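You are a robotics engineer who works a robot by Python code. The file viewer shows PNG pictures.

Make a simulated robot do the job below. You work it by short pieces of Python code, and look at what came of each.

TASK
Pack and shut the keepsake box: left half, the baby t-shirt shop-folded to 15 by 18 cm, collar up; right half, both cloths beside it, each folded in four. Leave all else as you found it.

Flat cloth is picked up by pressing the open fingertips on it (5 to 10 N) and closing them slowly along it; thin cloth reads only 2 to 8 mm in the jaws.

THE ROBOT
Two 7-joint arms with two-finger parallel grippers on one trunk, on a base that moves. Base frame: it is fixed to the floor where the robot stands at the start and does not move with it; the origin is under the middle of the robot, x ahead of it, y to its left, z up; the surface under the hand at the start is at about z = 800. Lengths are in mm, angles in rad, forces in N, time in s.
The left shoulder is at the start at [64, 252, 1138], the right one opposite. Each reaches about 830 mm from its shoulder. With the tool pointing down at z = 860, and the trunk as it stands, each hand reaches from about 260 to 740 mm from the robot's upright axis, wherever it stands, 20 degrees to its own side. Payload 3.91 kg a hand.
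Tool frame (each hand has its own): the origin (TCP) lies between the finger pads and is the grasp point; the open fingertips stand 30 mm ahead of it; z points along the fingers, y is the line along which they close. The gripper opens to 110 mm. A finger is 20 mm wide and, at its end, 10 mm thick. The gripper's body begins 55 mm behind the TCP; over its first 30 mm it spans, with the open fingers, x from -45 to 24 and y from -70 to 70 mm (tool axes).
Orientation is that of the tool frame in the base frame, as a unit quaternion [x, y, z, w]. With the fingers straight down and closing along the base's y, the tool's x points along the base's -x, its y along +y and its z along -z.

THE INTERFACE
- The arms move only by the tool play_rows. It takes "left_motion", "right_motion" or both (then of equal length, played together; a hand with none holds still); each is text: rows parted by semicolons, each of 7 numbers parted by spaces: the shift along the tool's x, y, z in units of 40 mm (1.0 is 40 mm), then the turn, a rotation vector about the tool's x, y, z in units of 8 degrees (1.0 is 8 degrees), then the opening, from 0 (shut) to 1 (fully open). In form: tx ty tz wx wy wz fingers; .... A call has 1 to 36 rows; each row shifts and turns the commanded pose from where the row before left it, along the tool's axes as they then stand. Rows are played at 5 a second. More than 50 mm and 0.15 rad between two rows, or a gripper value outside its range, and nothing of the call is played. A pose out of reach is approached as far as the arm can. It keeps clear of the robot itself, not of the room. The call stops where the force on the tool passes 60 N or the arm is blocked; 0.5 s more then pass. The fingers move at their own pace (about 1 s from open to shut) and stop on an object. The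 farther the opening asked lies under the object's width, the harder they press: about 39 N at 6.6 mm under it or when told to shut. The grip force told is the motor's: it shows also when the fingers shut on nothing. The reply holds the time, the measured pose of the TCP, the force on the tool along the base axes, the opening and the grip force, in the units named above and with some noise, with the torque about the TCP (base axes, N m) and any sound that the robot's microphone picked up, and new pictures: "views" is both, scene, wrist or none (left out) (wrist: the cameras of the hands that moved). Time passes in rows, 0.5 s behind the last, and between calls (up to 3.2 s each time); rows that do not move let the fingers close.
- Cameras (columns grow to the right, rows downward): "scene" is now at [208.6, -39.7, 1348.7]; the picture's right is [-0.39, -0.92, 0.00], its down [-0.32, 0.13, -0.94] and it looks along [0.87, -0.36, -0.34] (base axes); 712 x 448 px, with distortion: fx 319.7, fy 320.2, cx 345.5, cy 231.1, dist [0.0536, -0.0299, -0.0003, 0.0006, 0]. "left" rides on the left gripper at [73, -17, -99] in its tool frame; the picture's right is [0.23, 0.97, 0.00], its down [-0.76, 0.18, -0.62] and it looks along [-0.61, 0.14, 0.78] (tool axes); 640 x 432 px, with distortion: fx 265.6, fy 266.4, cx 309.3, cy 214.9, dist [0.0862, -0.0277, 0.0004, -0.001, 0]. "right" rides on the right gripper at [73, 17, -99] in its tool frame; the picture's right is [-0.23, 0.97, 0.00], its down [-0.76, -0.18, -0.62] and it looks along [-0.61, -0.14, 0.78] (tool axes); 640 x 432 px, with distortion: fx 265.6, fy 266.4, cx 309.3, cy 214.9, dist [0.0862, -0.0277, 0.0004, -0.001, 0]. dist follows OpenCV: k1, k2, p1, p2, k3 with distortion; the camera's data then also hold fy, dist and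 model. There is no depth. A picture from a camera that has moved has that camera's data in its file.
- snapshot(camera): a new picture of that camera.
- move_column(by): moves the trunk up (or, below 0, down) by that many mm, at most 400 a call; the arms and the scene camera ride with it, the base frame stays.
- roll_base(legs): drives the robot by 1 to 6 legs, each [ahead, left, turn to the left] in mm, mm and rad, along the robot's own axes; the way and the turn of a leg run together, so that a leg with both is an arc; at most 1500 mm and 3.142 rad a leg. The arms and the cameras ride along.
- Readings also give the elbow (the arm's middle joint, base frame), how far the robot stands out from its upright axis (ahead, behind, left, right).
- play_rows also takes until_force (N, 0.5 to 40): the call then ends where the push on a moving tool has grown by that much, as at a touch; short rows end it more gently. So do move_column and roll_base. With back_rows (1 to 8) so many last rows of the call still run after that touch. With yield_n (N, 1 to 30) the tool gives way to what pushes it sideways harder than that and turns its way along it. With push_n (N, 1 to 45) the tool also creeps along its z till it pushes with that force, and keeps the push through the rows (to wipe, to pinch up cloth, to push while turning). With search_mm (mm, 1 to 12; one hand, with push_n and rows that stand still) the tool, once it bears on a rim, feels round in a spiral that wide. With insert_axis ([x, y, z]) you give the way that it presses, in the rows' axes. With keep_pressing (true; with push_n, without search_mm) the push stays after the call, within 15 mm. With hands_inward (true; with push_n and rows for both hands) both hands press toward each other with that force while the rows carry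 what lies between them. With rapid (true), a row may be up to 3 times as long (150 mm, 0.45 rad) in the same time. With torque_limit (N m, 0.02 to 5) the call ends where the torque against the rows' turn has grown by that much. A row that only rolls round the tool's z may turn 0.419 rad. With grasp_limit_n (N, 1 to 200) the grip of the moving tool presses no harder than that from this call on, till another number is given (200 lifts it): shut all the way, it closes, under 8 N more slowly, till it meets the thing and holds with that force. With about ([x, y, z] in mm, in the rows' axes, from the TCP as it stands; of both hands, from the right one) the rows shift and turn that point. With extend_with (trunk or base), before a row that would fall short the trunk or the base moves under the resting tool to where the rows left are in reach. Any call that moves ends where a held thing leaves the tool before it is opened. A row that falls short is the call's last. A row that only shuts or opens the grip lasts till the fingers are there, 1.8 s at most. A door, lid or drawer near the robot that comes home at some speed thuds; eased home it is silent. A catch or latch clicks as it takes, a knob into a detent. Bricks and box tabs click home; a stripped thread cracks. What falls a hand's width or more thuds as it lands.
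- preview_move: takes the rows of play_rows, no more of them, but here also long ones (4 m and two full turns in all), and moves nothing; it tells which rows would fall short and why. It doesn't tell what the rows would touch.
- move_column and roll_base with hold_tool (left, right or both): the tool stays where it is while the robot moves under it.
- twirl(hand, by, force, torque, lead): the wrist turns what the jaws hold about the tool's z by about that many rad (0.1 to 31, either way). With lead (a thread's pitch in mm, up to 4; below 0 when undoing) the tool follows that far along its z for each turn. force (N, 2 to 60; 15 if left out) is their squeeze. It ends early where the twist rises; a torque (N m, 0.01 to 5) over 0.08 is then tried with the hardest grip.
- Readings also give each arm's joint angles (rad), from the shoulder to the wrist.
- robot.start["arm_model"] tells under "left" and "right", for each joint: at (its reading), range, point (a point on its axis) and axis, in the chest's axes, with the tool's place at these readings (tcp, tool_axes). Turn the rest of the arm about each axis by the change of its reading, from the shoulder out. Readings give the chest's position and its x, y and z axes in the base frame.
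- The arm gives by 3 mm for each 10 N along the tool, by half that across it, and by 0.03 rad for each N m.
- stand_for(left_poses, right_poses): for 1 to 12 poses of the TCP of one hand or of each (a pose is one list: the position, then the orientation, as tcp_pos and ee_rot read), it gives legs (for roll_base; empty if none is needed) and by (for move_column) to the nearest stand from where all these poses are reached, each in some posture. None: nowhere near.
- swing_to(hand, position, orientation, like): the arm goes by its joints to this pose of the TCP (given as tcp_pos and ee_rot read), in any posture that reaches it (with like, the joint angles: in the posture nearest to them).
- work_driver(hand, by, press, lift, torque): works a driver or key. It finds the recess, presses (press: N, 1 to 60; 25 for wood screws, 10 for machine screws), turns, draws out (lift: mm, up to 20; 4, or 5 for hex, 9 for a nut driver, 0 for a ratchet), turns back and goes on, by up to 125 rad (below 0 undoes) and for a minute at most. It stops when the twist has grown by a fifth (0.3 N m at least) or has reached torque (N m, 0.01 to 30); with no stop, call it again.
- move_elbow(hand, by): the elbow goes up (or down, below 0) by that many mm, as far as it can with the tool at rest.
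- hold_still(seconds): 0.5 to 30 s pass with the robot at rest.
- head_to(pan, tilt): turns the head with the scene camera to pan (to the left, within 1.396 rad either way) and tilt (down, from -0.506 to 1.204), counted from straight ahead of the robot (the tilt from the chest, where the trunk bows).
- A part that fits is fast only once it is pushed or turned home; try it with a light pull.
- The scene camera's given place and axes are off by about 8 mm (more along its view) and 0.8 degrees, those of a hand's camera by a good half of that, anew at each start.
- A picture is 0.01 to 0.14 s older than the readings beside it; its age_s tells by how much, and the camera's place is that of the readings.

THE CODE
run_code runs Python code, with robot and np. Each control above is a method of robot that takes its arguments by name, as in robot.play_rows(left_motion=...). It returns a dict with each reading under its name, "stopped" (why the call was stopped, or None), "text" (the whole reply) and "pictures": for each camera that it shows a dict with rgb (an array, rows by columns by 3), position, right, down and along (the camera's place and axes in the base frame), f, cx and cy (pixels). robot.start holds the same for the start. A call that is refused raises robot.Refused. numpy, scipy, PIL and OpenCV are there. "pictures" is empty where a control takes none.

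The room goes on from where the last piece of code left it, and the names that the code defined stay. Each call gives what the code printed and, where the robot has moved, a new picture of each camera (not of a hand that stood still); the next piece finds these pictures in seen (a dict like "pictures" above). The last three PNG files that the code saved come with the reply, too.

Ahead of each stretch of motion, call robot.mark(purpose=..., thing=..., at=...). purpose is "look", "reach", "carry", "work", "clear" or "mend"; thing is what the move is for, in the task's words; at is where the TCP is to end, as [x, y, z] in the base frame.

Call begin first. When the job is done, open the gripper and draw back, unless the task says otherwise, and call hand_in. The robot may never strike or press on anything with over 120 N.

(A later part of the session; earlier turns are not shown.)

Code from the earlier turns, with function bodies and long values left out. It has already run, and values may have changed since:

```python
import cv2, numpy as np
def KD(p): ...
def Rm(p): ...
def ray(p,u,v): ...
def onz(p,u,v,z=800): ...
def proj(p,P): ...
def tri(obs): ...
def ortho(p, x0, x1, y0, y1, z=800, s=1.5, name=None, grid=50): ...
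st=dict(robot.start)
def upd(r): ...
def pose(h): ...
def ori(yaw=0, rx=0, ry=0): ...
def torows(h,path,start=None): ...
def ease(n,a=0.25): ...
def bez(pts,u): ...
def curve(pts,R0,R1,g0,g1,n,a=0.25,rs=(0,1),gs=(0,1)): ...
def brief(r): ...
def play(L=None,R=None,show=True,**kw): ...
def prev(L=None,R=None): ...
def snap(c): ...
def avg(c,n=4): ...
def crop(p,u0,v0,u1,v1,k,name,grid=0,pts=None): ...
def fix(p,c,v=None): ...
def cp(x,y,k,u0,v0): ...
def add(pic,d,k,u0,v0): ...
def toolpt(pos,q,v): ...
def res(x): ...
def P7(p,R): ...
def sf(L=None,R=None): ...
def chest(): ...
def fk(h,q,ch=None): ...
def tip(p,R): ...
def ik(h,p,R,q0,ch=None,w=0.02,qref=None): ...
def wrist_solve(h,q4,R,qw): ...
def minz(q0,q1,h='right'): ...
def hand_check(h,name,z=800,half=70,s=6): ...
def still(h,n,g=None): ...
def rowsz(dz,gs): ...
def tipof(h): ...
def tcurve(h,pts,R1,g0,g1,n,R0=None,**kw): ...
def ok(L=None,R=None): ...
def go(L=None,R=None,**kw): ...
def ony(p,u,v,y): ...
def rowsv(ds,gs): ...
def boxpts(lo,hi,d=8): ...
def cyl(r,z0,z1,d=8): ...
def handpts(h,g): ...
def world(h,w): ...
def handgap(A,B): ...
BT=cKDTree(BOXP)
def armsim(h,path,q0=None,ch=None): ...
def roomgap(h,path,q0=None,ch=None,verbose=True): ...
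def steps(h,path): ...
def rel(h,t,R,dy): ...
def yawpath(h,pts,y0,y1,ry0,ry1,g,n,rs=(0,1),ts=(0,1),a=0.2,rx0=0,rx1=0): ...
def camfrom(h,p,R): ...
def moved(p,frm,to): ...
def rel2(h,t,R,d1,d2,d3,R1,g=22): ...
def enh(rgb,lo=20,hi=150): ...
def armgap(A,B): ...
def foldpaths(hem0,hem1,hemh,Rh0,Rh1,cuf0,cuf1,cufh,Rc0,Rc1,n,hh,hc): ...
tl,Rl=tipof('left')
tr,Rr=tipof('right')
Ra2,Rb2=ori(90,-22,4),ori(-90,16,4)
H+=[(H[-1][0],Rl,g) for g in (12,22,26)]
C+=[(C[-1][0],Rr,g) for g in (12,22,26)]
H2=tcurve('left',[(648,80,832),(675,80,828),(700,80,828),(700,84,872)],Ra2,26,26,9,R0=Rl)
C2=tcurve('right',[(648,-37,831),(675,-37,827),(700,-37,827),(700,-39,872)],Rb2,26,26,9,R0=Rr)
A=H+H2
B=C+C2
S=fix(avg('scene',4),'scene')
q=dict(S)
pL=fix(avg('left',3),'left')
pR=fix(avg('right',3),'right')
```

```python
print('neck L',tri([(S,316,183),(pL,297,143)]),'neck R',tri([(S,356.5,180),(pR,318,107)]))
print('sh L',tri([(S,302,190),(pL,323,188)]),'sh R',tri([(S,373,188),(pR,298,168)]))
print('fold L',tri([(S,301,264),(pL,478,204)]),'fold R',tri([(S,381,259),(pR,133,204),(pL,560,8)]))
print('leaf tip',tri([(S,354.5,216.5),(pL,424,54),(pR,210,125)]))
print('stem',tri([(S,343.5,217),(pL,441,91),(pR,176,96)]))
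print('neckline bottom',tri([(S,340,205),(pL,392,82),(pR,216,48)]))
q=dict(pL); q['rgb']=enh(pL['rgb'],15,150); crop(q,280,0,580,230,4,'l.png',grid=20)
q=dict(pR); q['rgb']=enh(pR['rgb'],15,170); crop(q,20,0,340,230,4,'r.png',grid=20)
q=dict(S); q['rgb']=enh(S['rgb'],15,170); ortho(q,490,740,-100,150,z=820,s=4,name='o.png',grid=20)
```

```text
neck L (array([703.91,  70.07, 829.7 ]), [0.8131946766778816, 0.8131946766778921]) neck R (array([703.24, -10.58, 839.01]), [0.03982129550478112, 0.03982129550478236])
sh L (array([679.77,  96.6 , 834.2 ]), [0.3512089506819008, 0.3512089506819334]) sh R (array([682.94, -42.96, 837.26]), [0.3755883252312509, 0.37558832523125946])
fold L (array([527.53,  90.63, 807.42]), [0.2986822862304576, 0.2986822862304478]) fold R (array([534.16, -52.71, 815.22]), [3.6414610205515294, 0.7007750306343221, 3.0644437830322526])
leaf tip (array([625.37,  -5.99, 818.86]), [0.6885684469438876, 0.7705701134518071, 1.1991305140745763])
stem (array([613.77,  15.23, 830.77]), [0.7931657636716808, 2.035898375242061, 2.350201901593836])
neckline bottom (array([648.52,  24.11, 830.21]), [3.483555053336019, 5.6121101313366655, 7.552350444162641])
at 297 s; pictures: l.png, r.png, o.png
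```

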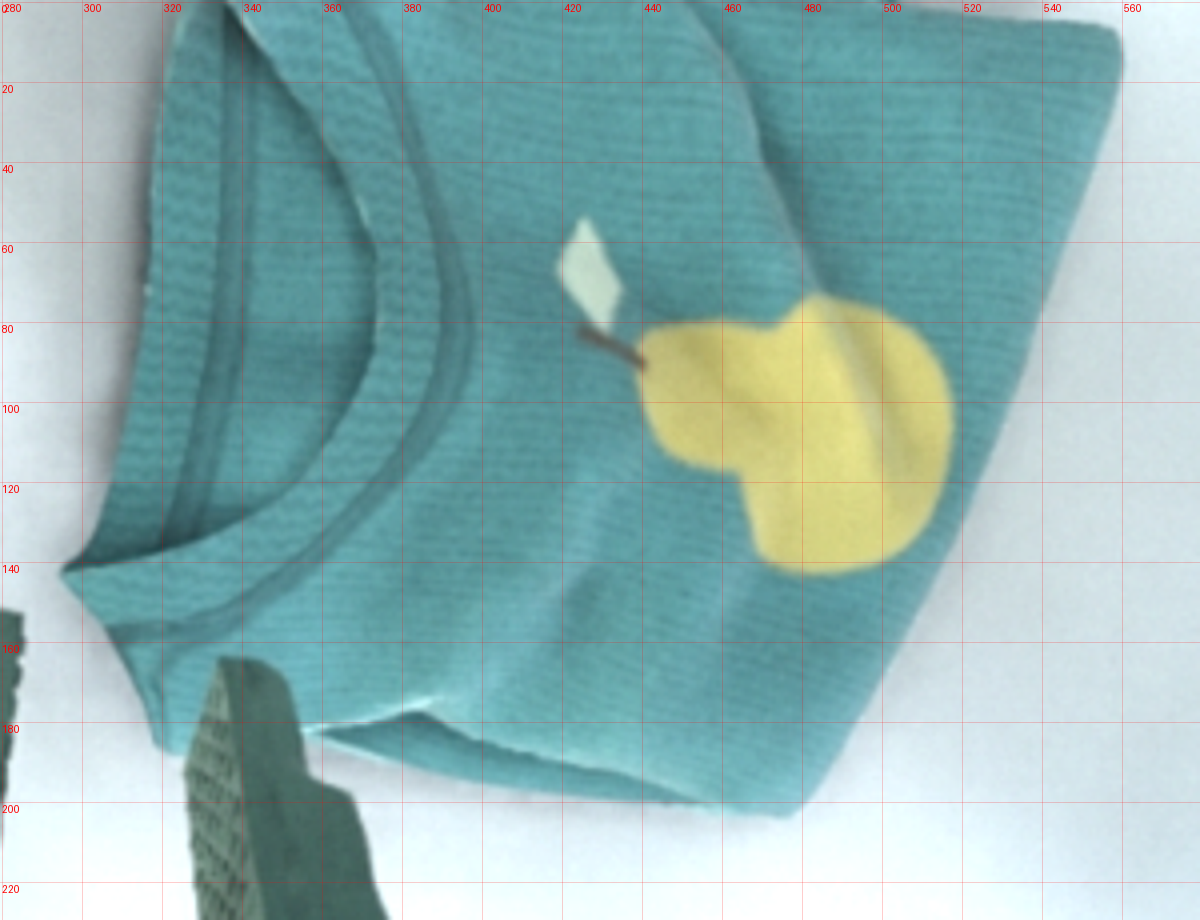

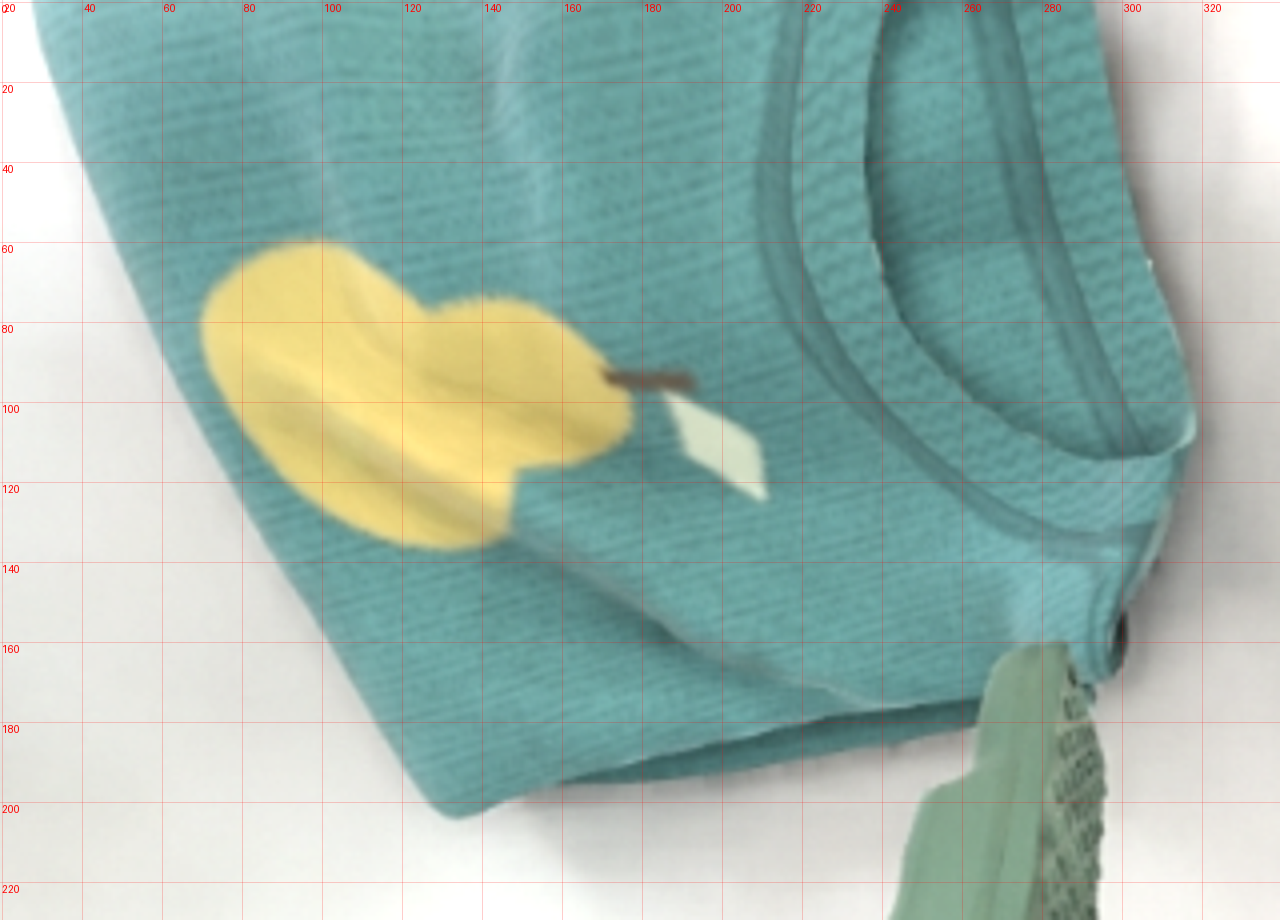

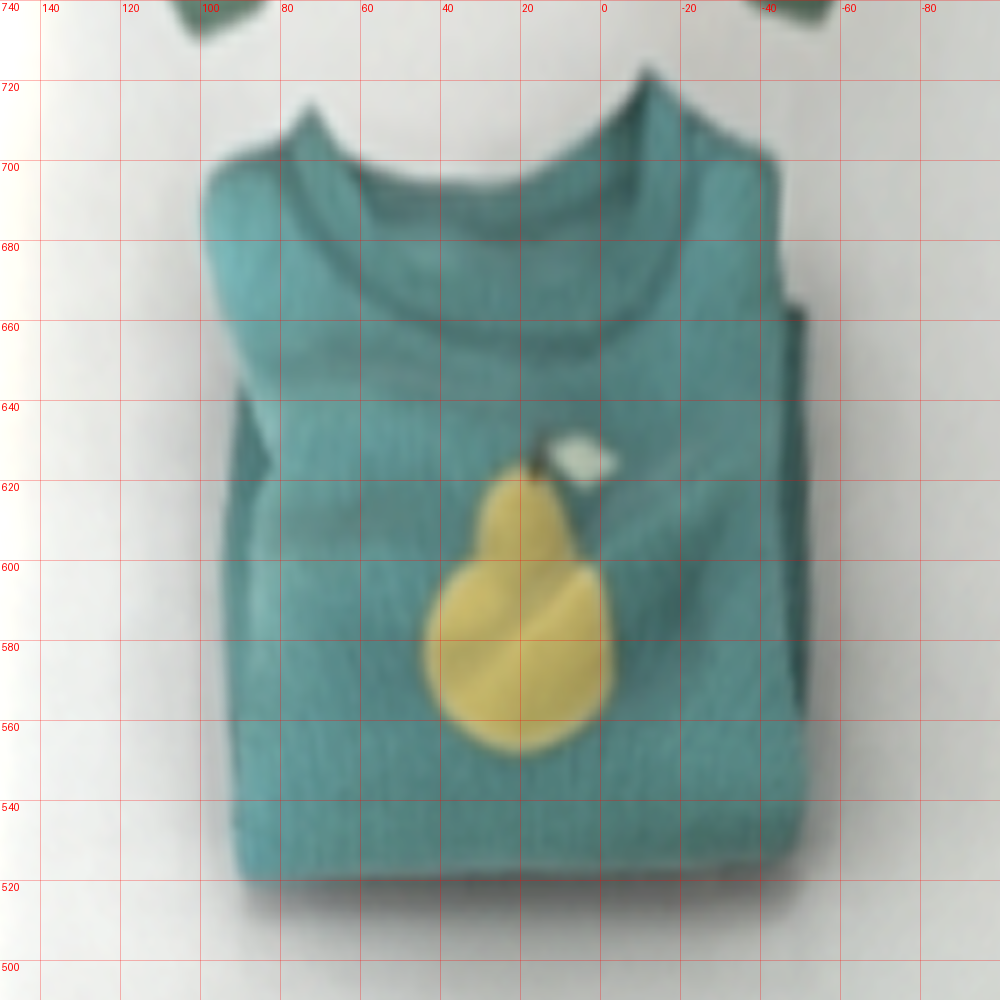

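```python
def clamp_tip(yi,g,th,side,zc,x):
    # side +1: outer finger on +y (left hand); yi = inner finger's inner edge; zc = height of the outer finger's outer corner
    t=np.radians(th); return np.array([x,yi+side*g/2*np.cos(t),zc+(g/2+10)*np.sin(t)])
for tL,tR in [(20,20),(15,25),(12,28)]:
    Ra,Rb=ori(0,-tL,0),ori(0,tR,0)
    for yc in (-317,-323):
        a=(tip((543,yc+48,812),Ra),Ra,26); b=(tip((543,yc-48,814),Rb),Rb,26)
        print(tL,tR,yc,'gap',handgap([a],[b]),'box L',BT.query(world('left',a)[world('left',a)[:,2]>825])[0].min().round(),'box R',BT.query(world('right',b)[world('right',b)[:,2]>825])[0].min().round())
```

```text
20 20 -317 gap [23.] box L 3.0 box R 6.0
20 20 -323 gap [23.] box L 3.0 box R 3.0
15 25 -317 gap [24.] box L 2.0 box R 4.0
15 25 -323 gap [24.] box L 5.0 box R 4.0
12 28 -317 gap [25.] box L 4.0 box R 4.0
12 28 -323 gap [25.] box L 9.0 box R 3.0
at 297 s; pictures: none, as the robot has not moved
```

```python
tl,Rl=tipof('left'); tr,Rr=tipof('right')
gL,gR=29,32
PL=clamp_tip(69,gL,14,1,801,650); PR=clamp_tip(-27,gR,26,-1,800,650); print(PL,PR)
for sp in (0,20,40):
    A=yawpath('left',(tl,(680,90+sp,880),(650,PL[1]+sp,880),(650,PL[1]+3,852)),90,0,4,0,gL,14,rs=(0,0.95),rx0=-22,rx1=-14)
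    B=yawpath('right',(tr,(675,-45-sp,880),(650,PR[1]-sp,880),(650,PR[1]-5,855)),-90,0,4,0,gR,14,rs=(0,0.95),rx0=16,rx1=26)
    print(sp,steps('left',A),steps('right',B),handgap(A,B),ok(A,B)); roomgap('right',B)
```

```text
[650.    83.07 806.93] [650.   -41.38 811.4 ]
0 (np.float64(5.7), 0.141) (np.float64(5.7), 0.142) [ 9. 11. 14. 13. 16. 23. 33. 47. 47. 47. 50. 56. 60. 60.] True
right hand-lid 20 hand-box 77 arm-lid 25 arm-box 125 lowest 844 ikerr 0.0 q end [ 1.84  0.44 -1.49  1.24 -1.4   1.19 -2.42] elbow [ 415. -342. 1077.]
20 (np.float64(6.5), 0.141) (np.float64(6.4), 0.142) [11. 17. 26. 31. 39. 50. 63. 76. 74. 69. 65. 64. 63. 60.] True
right hand-lid 19 hand-box 77 arm-lid 19 arm-box 125 lowest 844 ikerr 0.0 q end [ 1.84  0.44 -1.49  1.24 -1.4   1.19 -2.42] elbow [ 415. -342. 1077.]
40 (np.float64(8.1), 0.141) (np.float64(8.1), 0.142) [ 13.  22.  36.  46.  60.  76.  92. 105.  98.  87.  77.  70.  65.  60.] True
right hand-lid 6 hand-box 69 arm-lid 11 arm-box 125 lowest 844 ikerr 0.0 q end [ 1.84  0.44 -1.49  1.24 -1.41  1.19 -2.42] elbow [ 415. -342. 1077.]
at 297 s; pictures: scene
```

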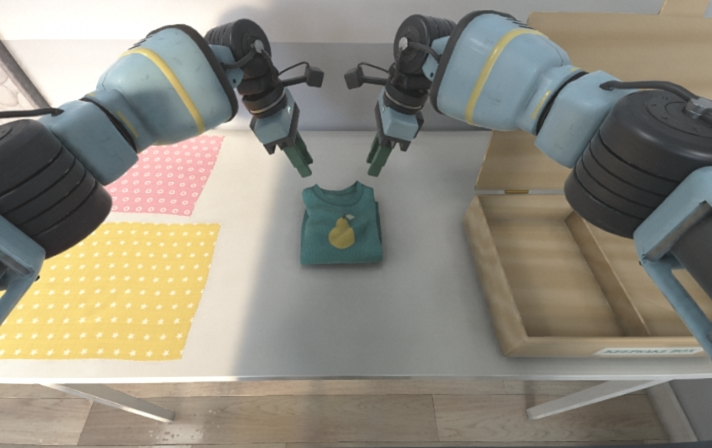

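```python
thL,thR=15,24
PL=clamp_tip(69,gL,thL,1,801,648); PR=clamp_tip(-27,gR,thR,-1,800,648)
A=yawpath('left',(tl,(680,96,880),(648,PL[1]+8,880),(648,PL[1]+3,850)),90,0,4,0,gL,14,rs=(0,0.95),rx0=-22,rx1=-thL)
B=yawpath('right',(tr,(675,-42,880),(648,PR[1],880),(648,PR[1]-4,853)),-90,0,4,0,gR,14,rs=(0,0.95),rx0=16,rx1=thR)
print(steps('left',A),steps('right',B),handgap(A,B)); roomgap('right',B)
robot.mark(purpose='reach',thing='folded baby t-shirt',at=tip(PL,ori(0,-thL,0)).tolist())
r=go(A,B)
pL=hand_check('left','l.png',z=808,half=70,s=6); pR=hand_check('right','r.png',z=808,half=70,s=6)
```

```text
(np.float64(6.0), 0.141) (np.float64(5.9), 0.142) [ 9. 12. 15. 15. 18. 25. 35. 49. 49. 49. 50. 54. 57. 57.]
right hand-lid 29 hand-box 80 arm-lid 27 arm-box 127 lowest 842 ikerr 0.0 q end [ 1.85  0.43 -1.51  1.24 -1.42  1.2  -2.39] elbow [ 417. -338. 1080.]
stopped: None
left pos [647.7, 93.6, 879.1] z [-0.0, -0.26, -0.97] y [0.0, 0.97, -0.26] F [-0.3, -0.8, -0.7] gap 28.9 grip 0.0 elb [423.0, 353.0, 1068.0] q [1.813, 0.321, -1.407, 1.187, -1.623, 1.382, -2.32]
right pos [647.9, -57.6, 879.6] z [0.01, 0.41, -0.91] y [-0.0, 0.91, 0.41] F [-0.4, -0.2, 0.2] gap 32.1 grip 0.0 elb [417.0, -340.1, 1081.0] q [1.857, 0.433, -1.52, 1.253, -1.421, 1.187, -2.388]
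left joints allow a turn about the tool's z of: [0.698, -5.236] | right joints allow a turn about the tool's z of: [5.76, -0.524] | robot x, y, heading: [43.4, 20.1, 0.002] | chest position: [88.1, 23.4, 1145.0] | stops so far: 1
at 300 s; pictures: scene, right, left, l.png, r.png
```

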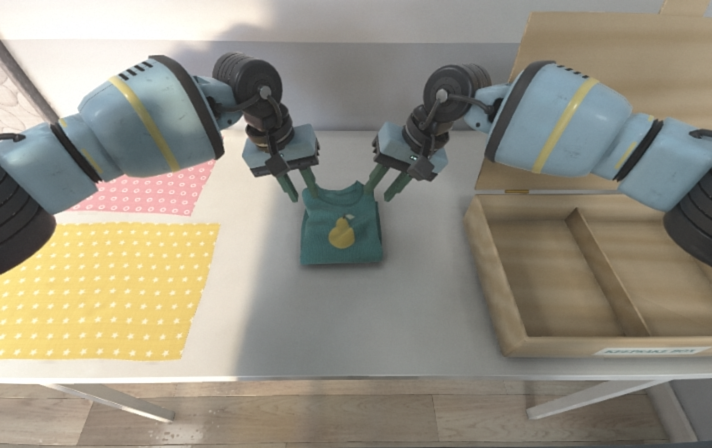

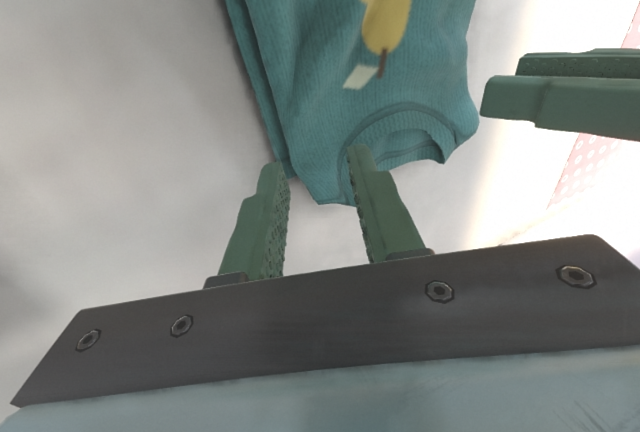

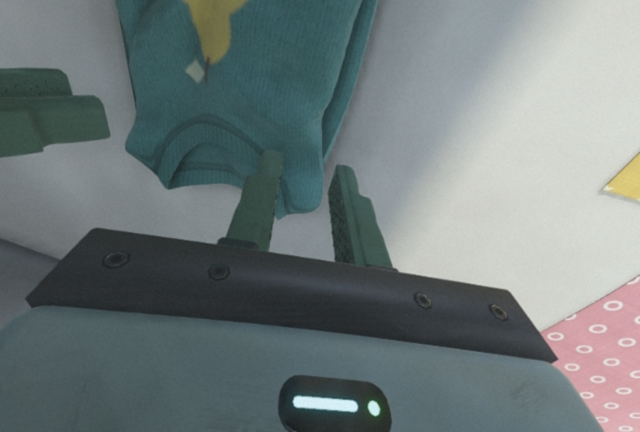

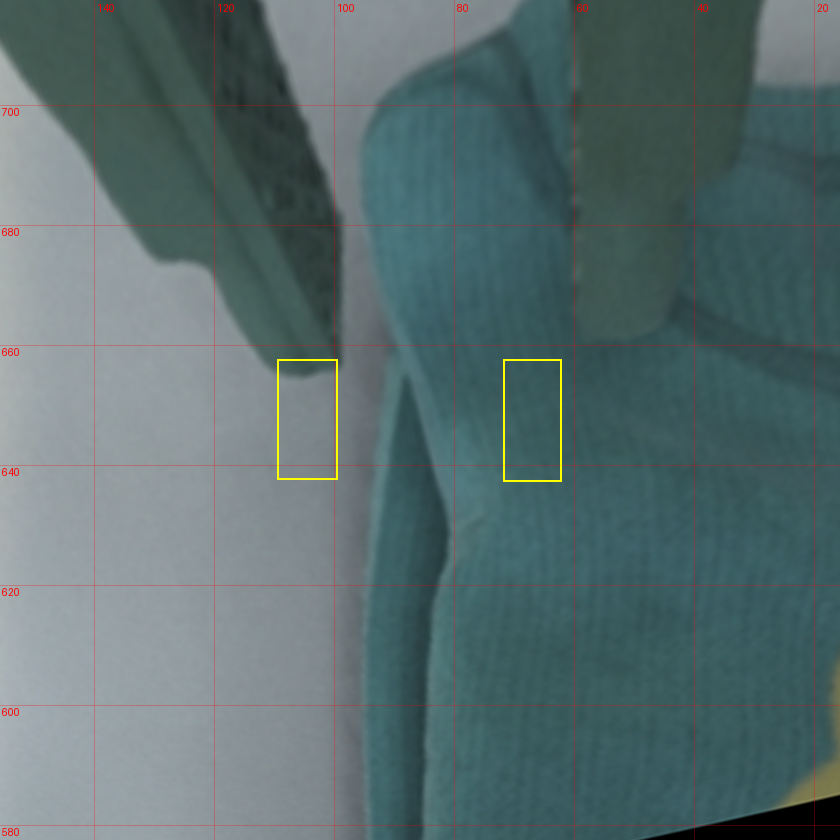

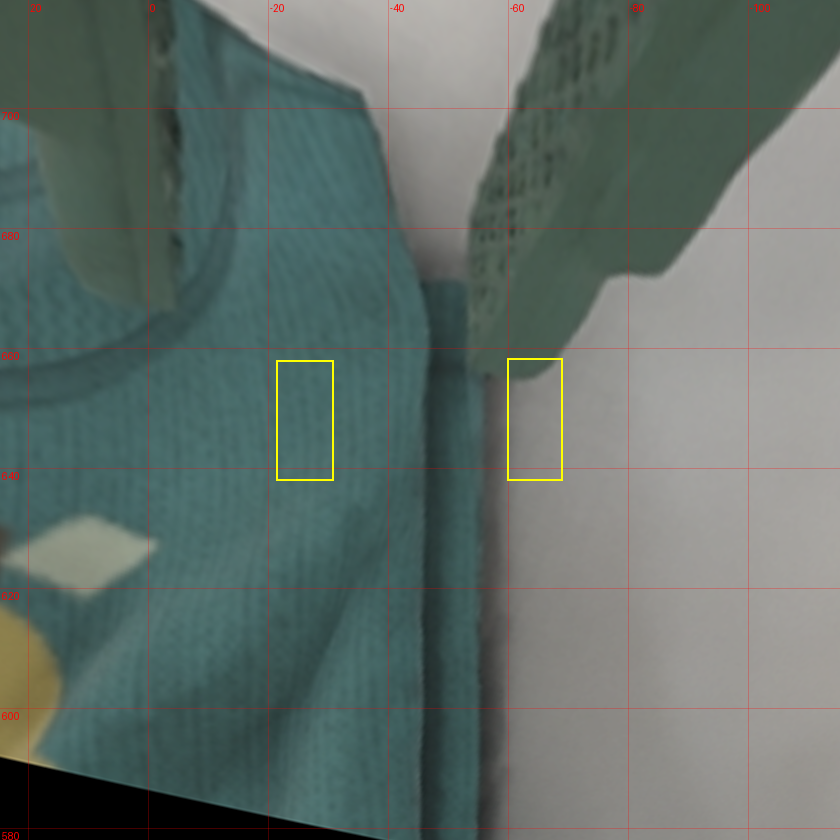

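```python
gL,gR=30,35
Ra,Rb=ori(0,-thL,0),ori(0,thR,0)
PL=clamp_tip(68,gL,thL,1,801,651); PR=clamp_tip(-29,gR,thR,-1,800,651)
A=tcurve('left',[PL-6*Ra.apply([0,0,1])],Ra,29,gL,5); B=tcurve('right',[PR-6*Rb.apply([0,0,1])],Rb,32,gR,5)
r=go(A,B,show=False); print(st['left_ft_force'],st['right_ft_force'])
r=upd(robot.play_rows(left_motion=rowsz([2,2],[gL]*4),right_motion=rowsz([2,2],[gR]*4),push_n=6))
print(PL,tipof('left')[0],st['left_ft_force'],st['left_ft_torque'] if 'left_ft_torque' in st else [k for k in st if 'left' in k]); print(PR,tipof('right')[0],st['right_ft_force'])
pL=fix(avg('left',3),'left'); pR=fix(avg('right',3),'right')
q=dict(pL); q['rgb']=enh(pL['rgb'],15,150); crop(q,160,20,460,250,3,'l.png')
q=dict(pR); q['rgb']=enh(pR['rgb'],15,170); crop(q,170,20,470,250,3,'r.png')
```

```text
[-0.6, -0.9, -0.5] [-0.2, -0.5, -0.1]
[651.    82.49 807.47] [650.99  82.11 807.43] [-1.7, 1.0, 7.0] ['left_tcp_pos', 'left_ee_rot', 'left_ft_force', 'left_wrist_torque', 'left_finger_gap', 'left_grasp_force', 'left_joint angles', 'left_elbow', 'trunk travel left (down, up)', "left joints allow a turn about the tool's z of", 'left_mean force', 'left hand out of reach, approached as far as the arm can', 'stopped in row 8 (left hand)']
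[651.   -44.99 811.19] [650.01 -43.75 809.17] [-2.8, -2.6, 6.1]
at 303 s; pictures: scene, right, left, l.png, r.png
```

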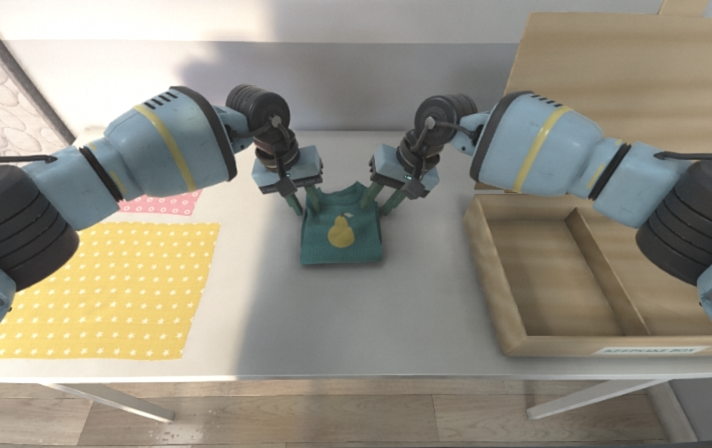

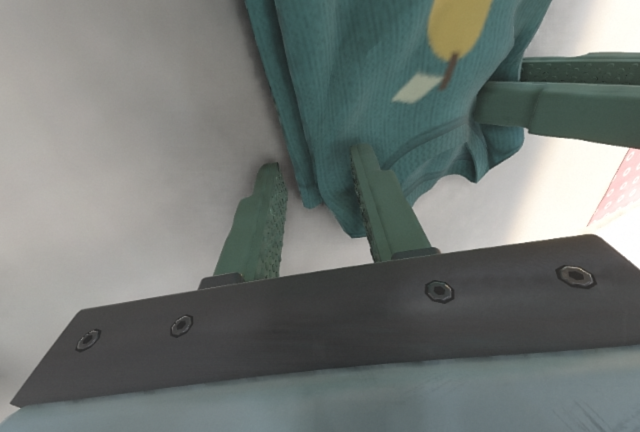

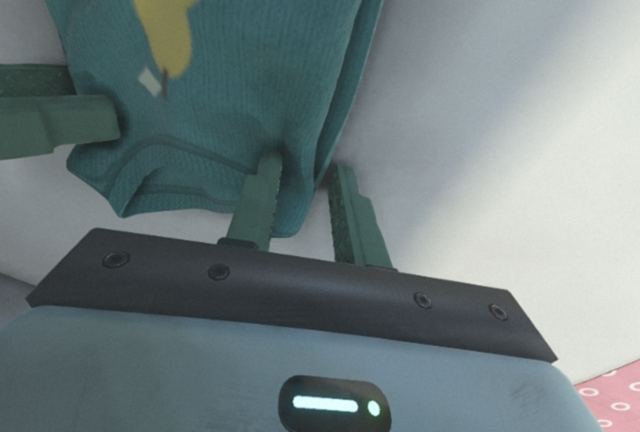

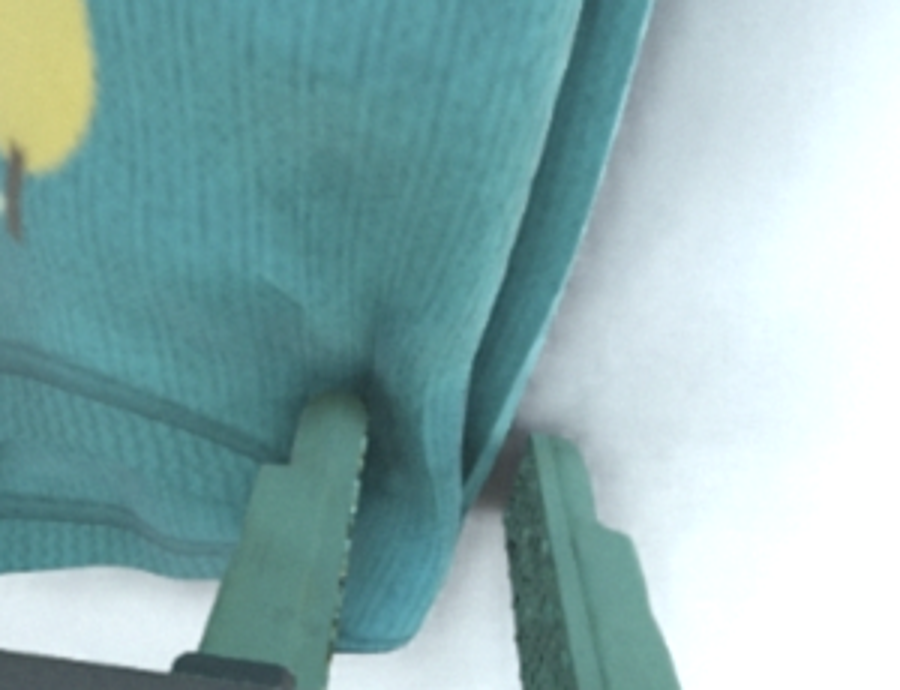

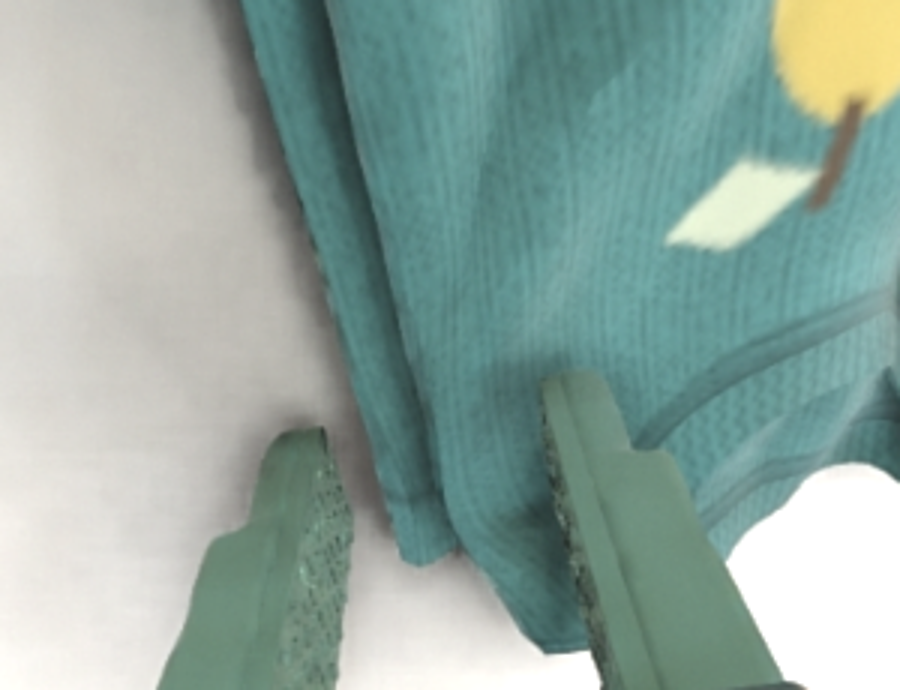

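```python
print(st['left_wrist_torque'],st['right_wrist_torque'])
tl,Ra=tipof('left'); tr,Rb=tipof('right')
def closing(t,R,g0,th,side,gs,rise,out=3):
    a=np.radians(th); yi=t[1]-side*g0/2*np.cos(a); zc=t[2]-(g0/2+10)*np.sin(a); P=[]
    for g in gs:
        ge=max(g,6); f=(g0-ge)/(g0-6)
        P.append((tip(clamp_tip(yi+side*out*f,ge,th,side,zc+rise*f,t[0]),R),R,g))
    return P
A=closing(tl,Ra,gL,thL,1,[26,21,17,13,8,0,0,0],3.0); B=closing(tr,Rb,gR,thR,-1,[30,24,19,14,8,0,0,0],1.5)
print([(p+Q.apply([0,0,30])).round(1).tolist() for p,Q,g in A][:6],[(p+Q.apply([0,0,30])).round(1).tolist() for p,Q,g in B][:6],handgap(A,B))
r=go(A,B)
pL=fix(avg('left',3),'left'); pR=fix(avg('right',3),'right')
q=dict(pL); q['rgb']=enh(pL['rgb'],15,150); crop(q,160,20,460,250,3,'l.png')
q=dict(pR); q['rgb']=enh(pR['rgb'],15,170); crop(q,170,20,470,250,3,'r.png')
```

```text
[0.23, -0.07, 0.05] [-0.14, 0.04, -0.02]
[[651.0, 80.7, 807.4], [651.0, 78.9, 807.4], [651.0, 77.5, 807.4], [651.0, 76.0, 807.4], [651.0, 74.2, 807.3], [651.0, 73.5, 807.3]] [[650.0, -42.0, 808.4], [650.0, -39.9, 807.5], [650.0, -38.1, 806.7], [650.0, -36.3, 806.0], [650.0, -34.2, 805.1], [650.0, -33.5, 804.8]] [48. 44. 41. 37. 33. 32. 32. 32.]
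stopped: None
left pos [651.3, 81.4, 836.4] z [0.01, -0.27, -0.96] y [-0.0, 0.96, -0.27] F [-0.2, 0.8, 6.6] gap 8.6 grip 6.1 elb [422.0, 336.0, 1048.2] q [1.754, 0.269, -1.428, 1.103, -1.662, 1.306, -2.349]
right pos [650.7, -44.0, 831.3] z [-0.0, 0.41, -0.91] y [-0.01, 0.91, 0.41] F [-0.2, -1.1, 4.7] gap 4.1 grip 38.7 elb [417.9, -318.1, 1055.0] q [1.78, 0.363, -1.532, 1.145, -1.445, 1.133, -2.447]
left joints allow a turn about the tool's z of: [0.524, -5.411] | right joints allow a turn about the tool's z of: [5.934, -0.524] | robot x, y, heading: [43.4, 20.1, 0.002] | chest position: [87.1, 23.4, 1145.1] | stops so far: 1
at 310 s; pictures: scene, right, left, l.png, r.png
```

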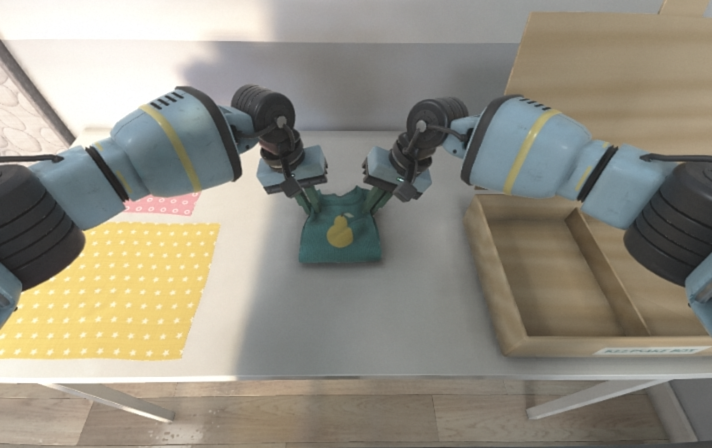

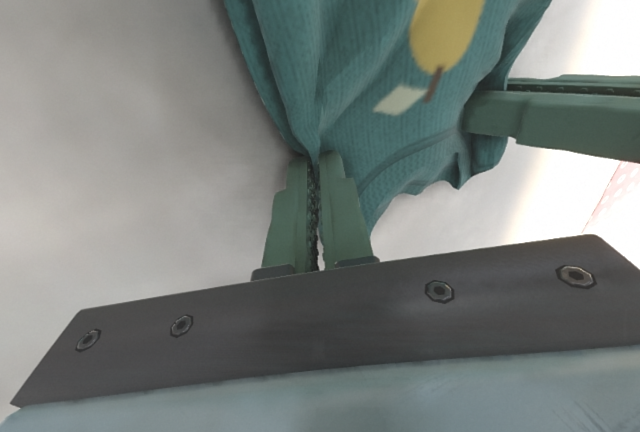

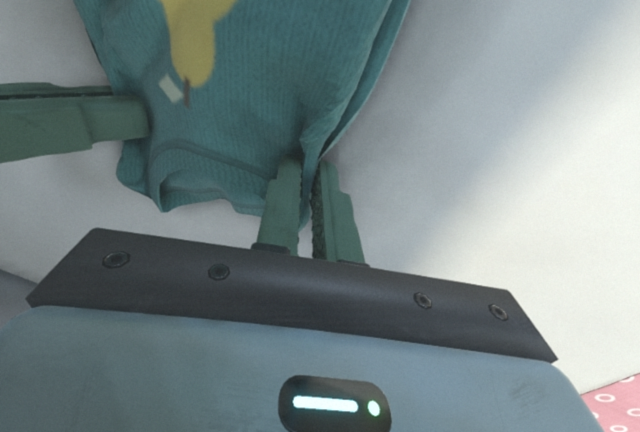

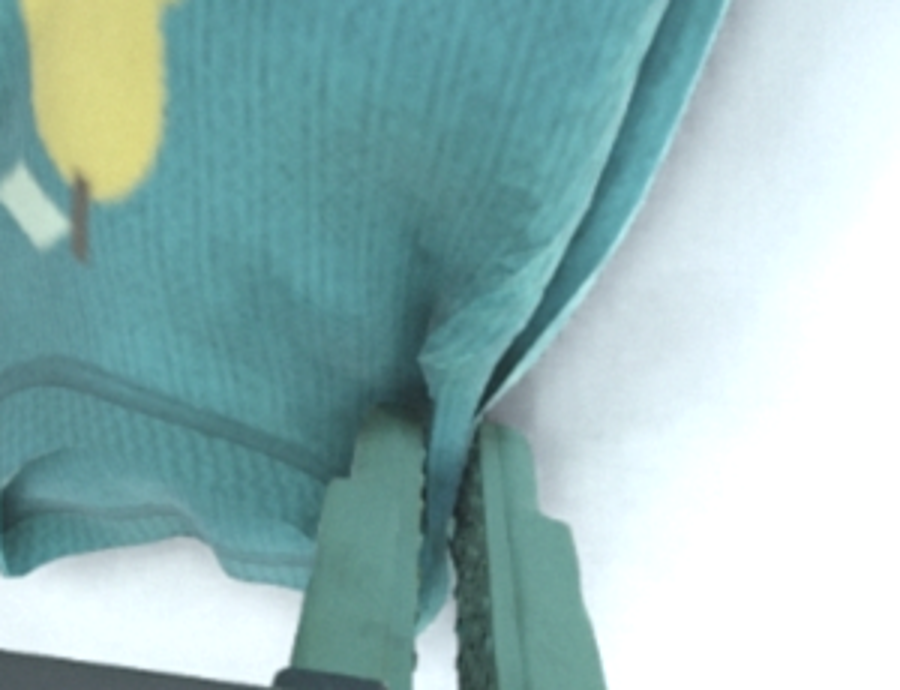

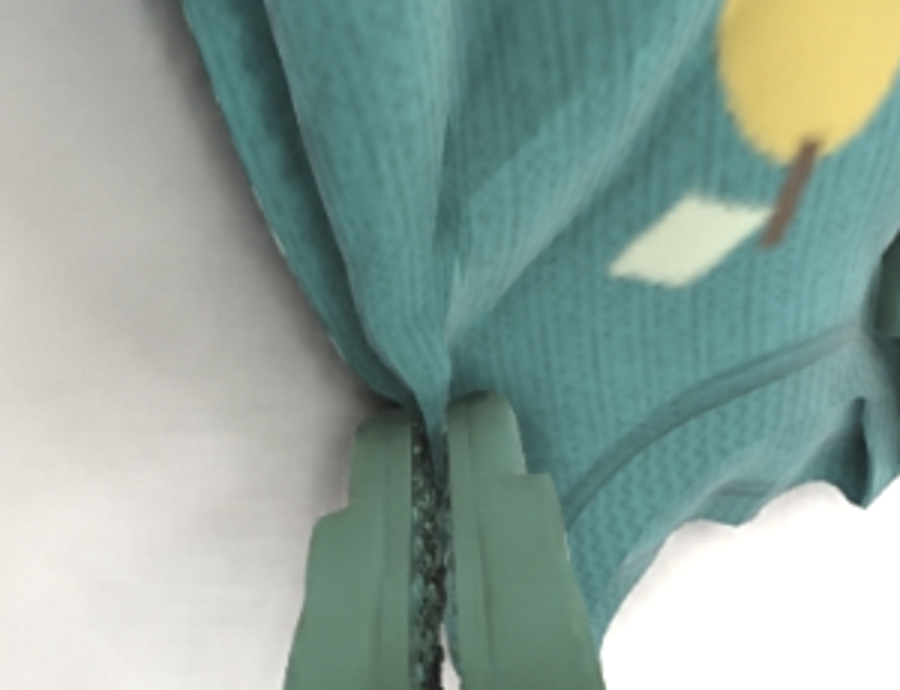

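```python
r=upd(robot.play_rows(left_motion=rowsz([],[0,0]))); print(st['left_finger_gap'],st['left_grasp_force'])
if st['left_grasp_force']>20:
    tl,Ra=tipof('left'); tr,Rb=tipof('right')
    A=tcurve('left',[(649,tl[1],830),(636,tl[1],856)],Ra,0,0,5); B=tcurve('right',[(649,tr[1],830),(636,tr[1],854)],Rb,0,0,5)
    robot.mark(purpose='carry',thing='folded baby t-shirt',at=[543,-270,858])
    r=go(A,B)
    S=fix(avg('scene',4),'scene'); q=dict(S); q['rgb']=enh(S['rgb'],15,170); crop(q,250,130,430,310,5,'s.png')
```

```text
8.6 6.5
at 310 s; pictures: scene
```

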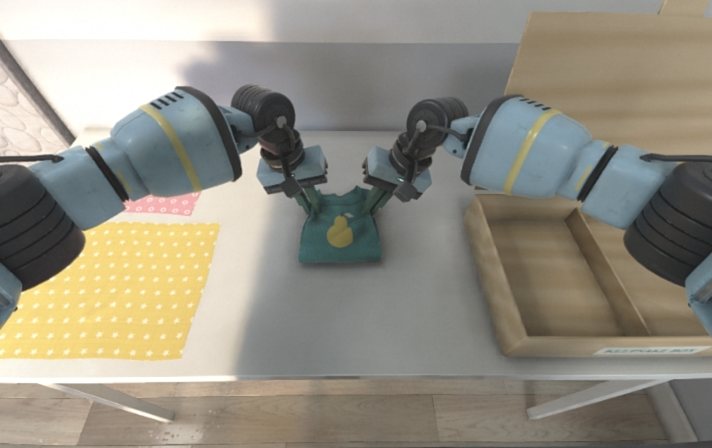

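```python
r=upd(robot.play_rows(left_motion=rowsz([],[13,0,0]))); print(st['left_finger_gap'],st['left_grasp_force'],st['left_ft_force'])
pL=fix(avg('left',3),'left')
q=dict(pL); q['rgb']=enh(pL['rgb'],15,150); crop(q,160,20,460,250,3,'l.png')
```

```text
4.9 38.9 [-0.5, -1.2, 1.8]
at 313 s; pictures: scene, left, l.png
```

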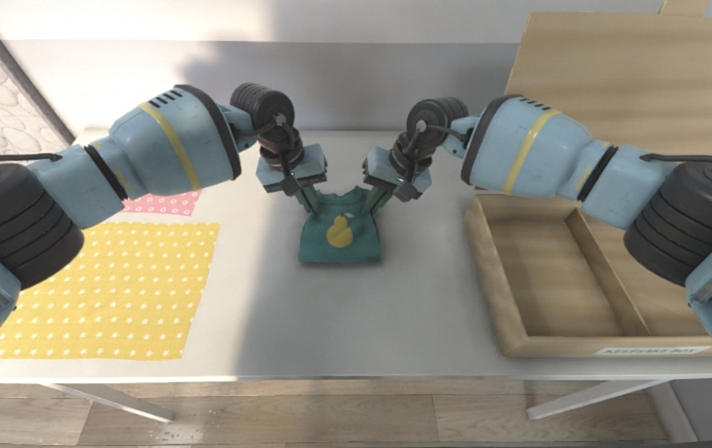

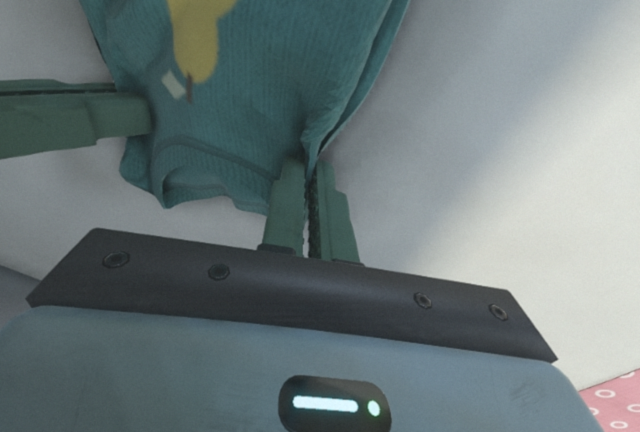

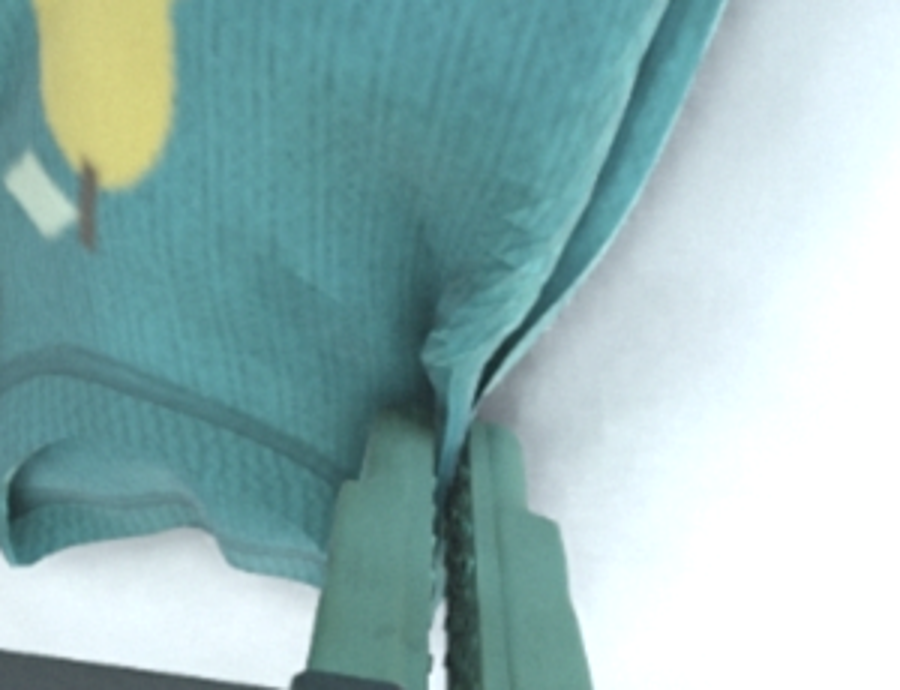

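```python
tl,Ra=tipof('left'); tr,Rb=tipof('right'); print(tl,tr)
A=tcurve('left',[(649,tl[1],832),(636,tl[1]+1,858)],Ra,0,0,5); B=tcurve('right',[(649,tr[1],832),(636,tr[1]-1,858)],Rb,0,0,5)
robot.mark(purpose='carry',thing='folded baby t-shirt',at=[543,-260,858])
r=go(A,B)
S=fix(avg('scene',4),'scene'); q=dict(S); q['rgb']=enh(S['rgb'],15,170); crop(q,250,130,430,310,5,'s.png')
```

```text
[652.84  73.58 810.19] [650.76 -31.68 803.84]
stopped: None
left pos [634.9, 80.9, 880.3] z [-0.0, -0.26, -0.97] y [-0.0, 0.97, -0.26] F [-0.3, -1.1, -1.2] gap 4.9 grip 38.8 elb [422.0, 354.2, 1066.9] q [1.81, 0.323, -1.41, 1.25, -1.641, 1.377, -2.248]
right pos [636.5, -45.5, 883.2] z [-0.01, 0.41, -0.91] y [-0.0, 0.91, 0.41] F [0.3, -0.2, -0.4] gap 4.1 grip 37.8 elb [417.8, -337.8, 1080.1] q [1.855, 0.426, -1.511, 1.292, -1.433, 1.201, -2.339]
left joints allow a turn about the tool's z of: [0.698, -5.236] | right joints allow a turn about the tool's z of: [5.411, -0.524] | robot x, y, heading: [43.4, 20.1, 0.002] | chest position: [88.1, 23.4, 1145.3] | stops so far: 1
at 315 s; pictures: scene, right, left, s.png
```

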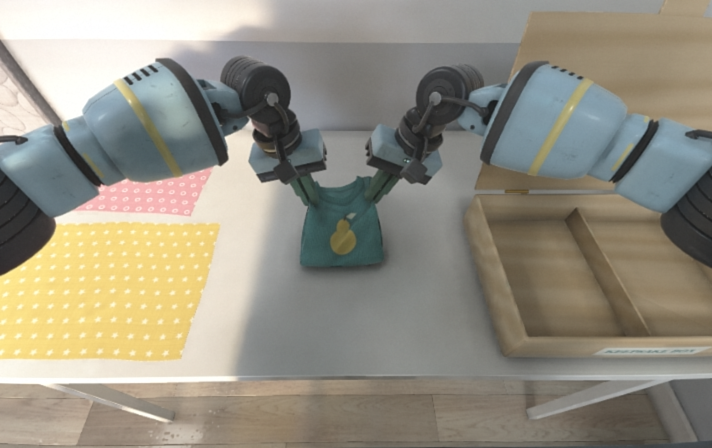

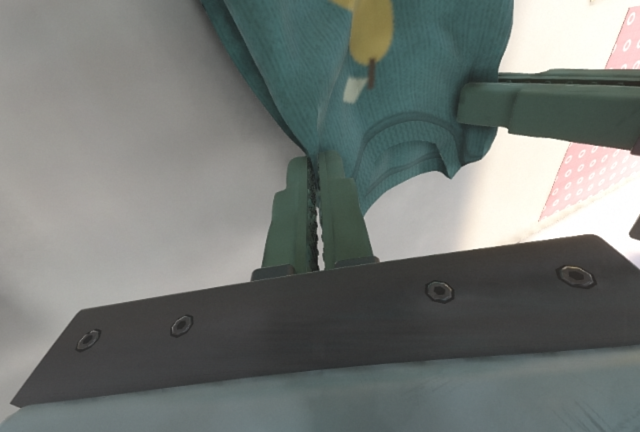

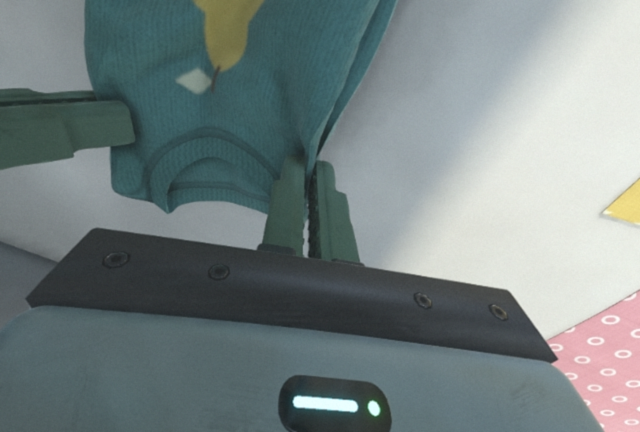

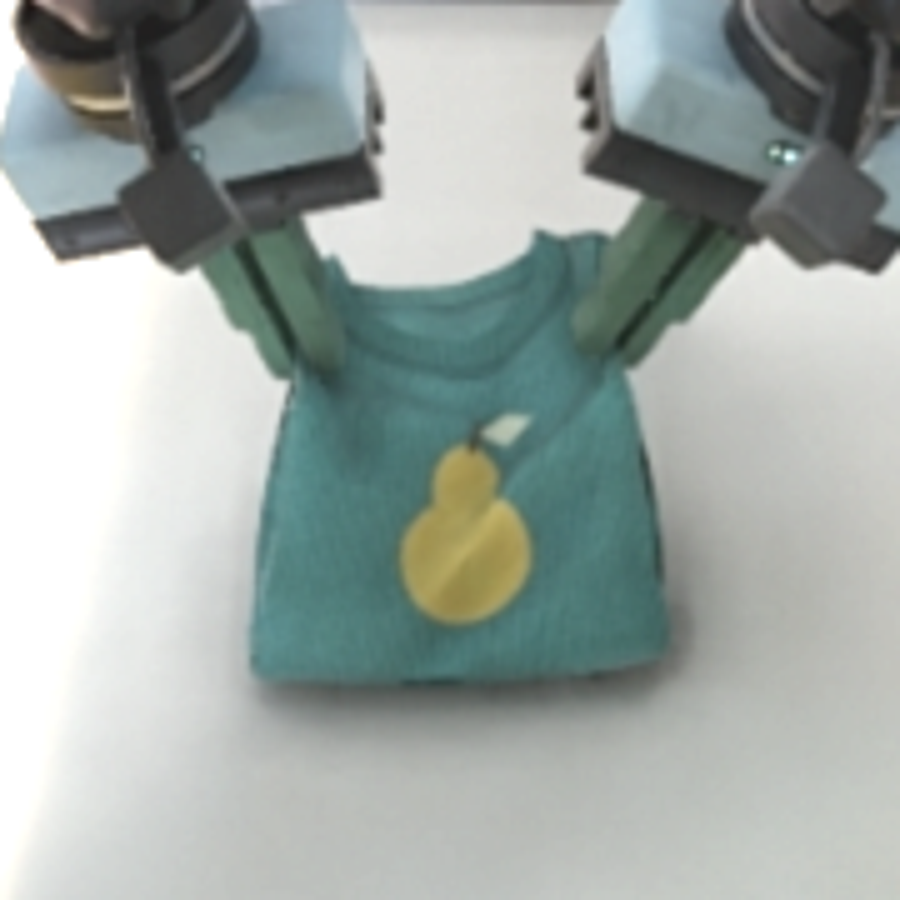

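```python
tl,Ra=tipof('left'); tr,Rb=tipof('right')
Ra2,Rb2=ori(0,-thL,-16),ori(0,thR,-16)
A=tcurve('left',[(600,75,905),(530,75,950),(470,75,1030)],Ra2,0,0,12); B=tcurve('right',[(600,-33,905),(530,-33,950),(470,-33,1030)],Rb2,0,0,12)
print(steps('left',A),handgap(A,B)); roomgap('right',B); roomgap('left',A)
r=go(A,B)
S=fix(avg('scene',4),'scene'); q=dict(S); q['rgb']=enh(S['rgb'],15,190); crop(q,230,130,450,350,4,'s.png',grid=20)
```

```text
(np.float64(25.5), 0.029) [33. 33. 33. 33. 33. 34. 34. 34. 34. 34. 34. 34.]
right hand-lid 49 hand-box 95 arm-lid 52 arm-box 137 lowest 859 ikerr 0.0 q end [ 2.16  0.72 -1.4   2.23 -1.59  1.28 -1.65] elbow [ 375. -425. 1174.]
left hand-lid 246 hand-box 261 arm-lid 303 arm-box 351 lowest 856 ikerr 0.0 q end [ 2.07  0.56 -1.27  2.17 -1.65  1.56 -1.58] elbow [ 401.  430. 1154.]
stopped: None
left pos [461.5, 83.1, 1057.2] z [0.27, -0.26, -0.93] y [0.07, 0.97, -0.25] F [-0.6, -1.7, -1.7] gap 4.9 grip 38.7 elb [400.9, 430.1, 1151.0] q [2.063, 0.565, -1.262, 2.175, -1.653, 1.566, -1.573]
right pos [461.9, -45.2, 1055.5] z [0.25, 0.4, -0.88] y [-0.11, 0.91, 0.39] F [-0.1, 0.1, -0.3] gap 4.1 grip 37.7 elb [374.8, -424.0, 1175.2] q [2.168, 0.717, -1.408, 2.229, -1.592, 1.276, -1.646]
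left joints allow a turn about the tool's z of: [1.396, -4.538] | right joints allow a turn about the tool's z of: [4.538, -1.222] | robot x, y, heading: [43.4, 20.1, 0.002] | chest position: [88.3, 23.2, 1144.6] | stops so far: 1
at 318 s; pictures: scene, right, left, s.png
```

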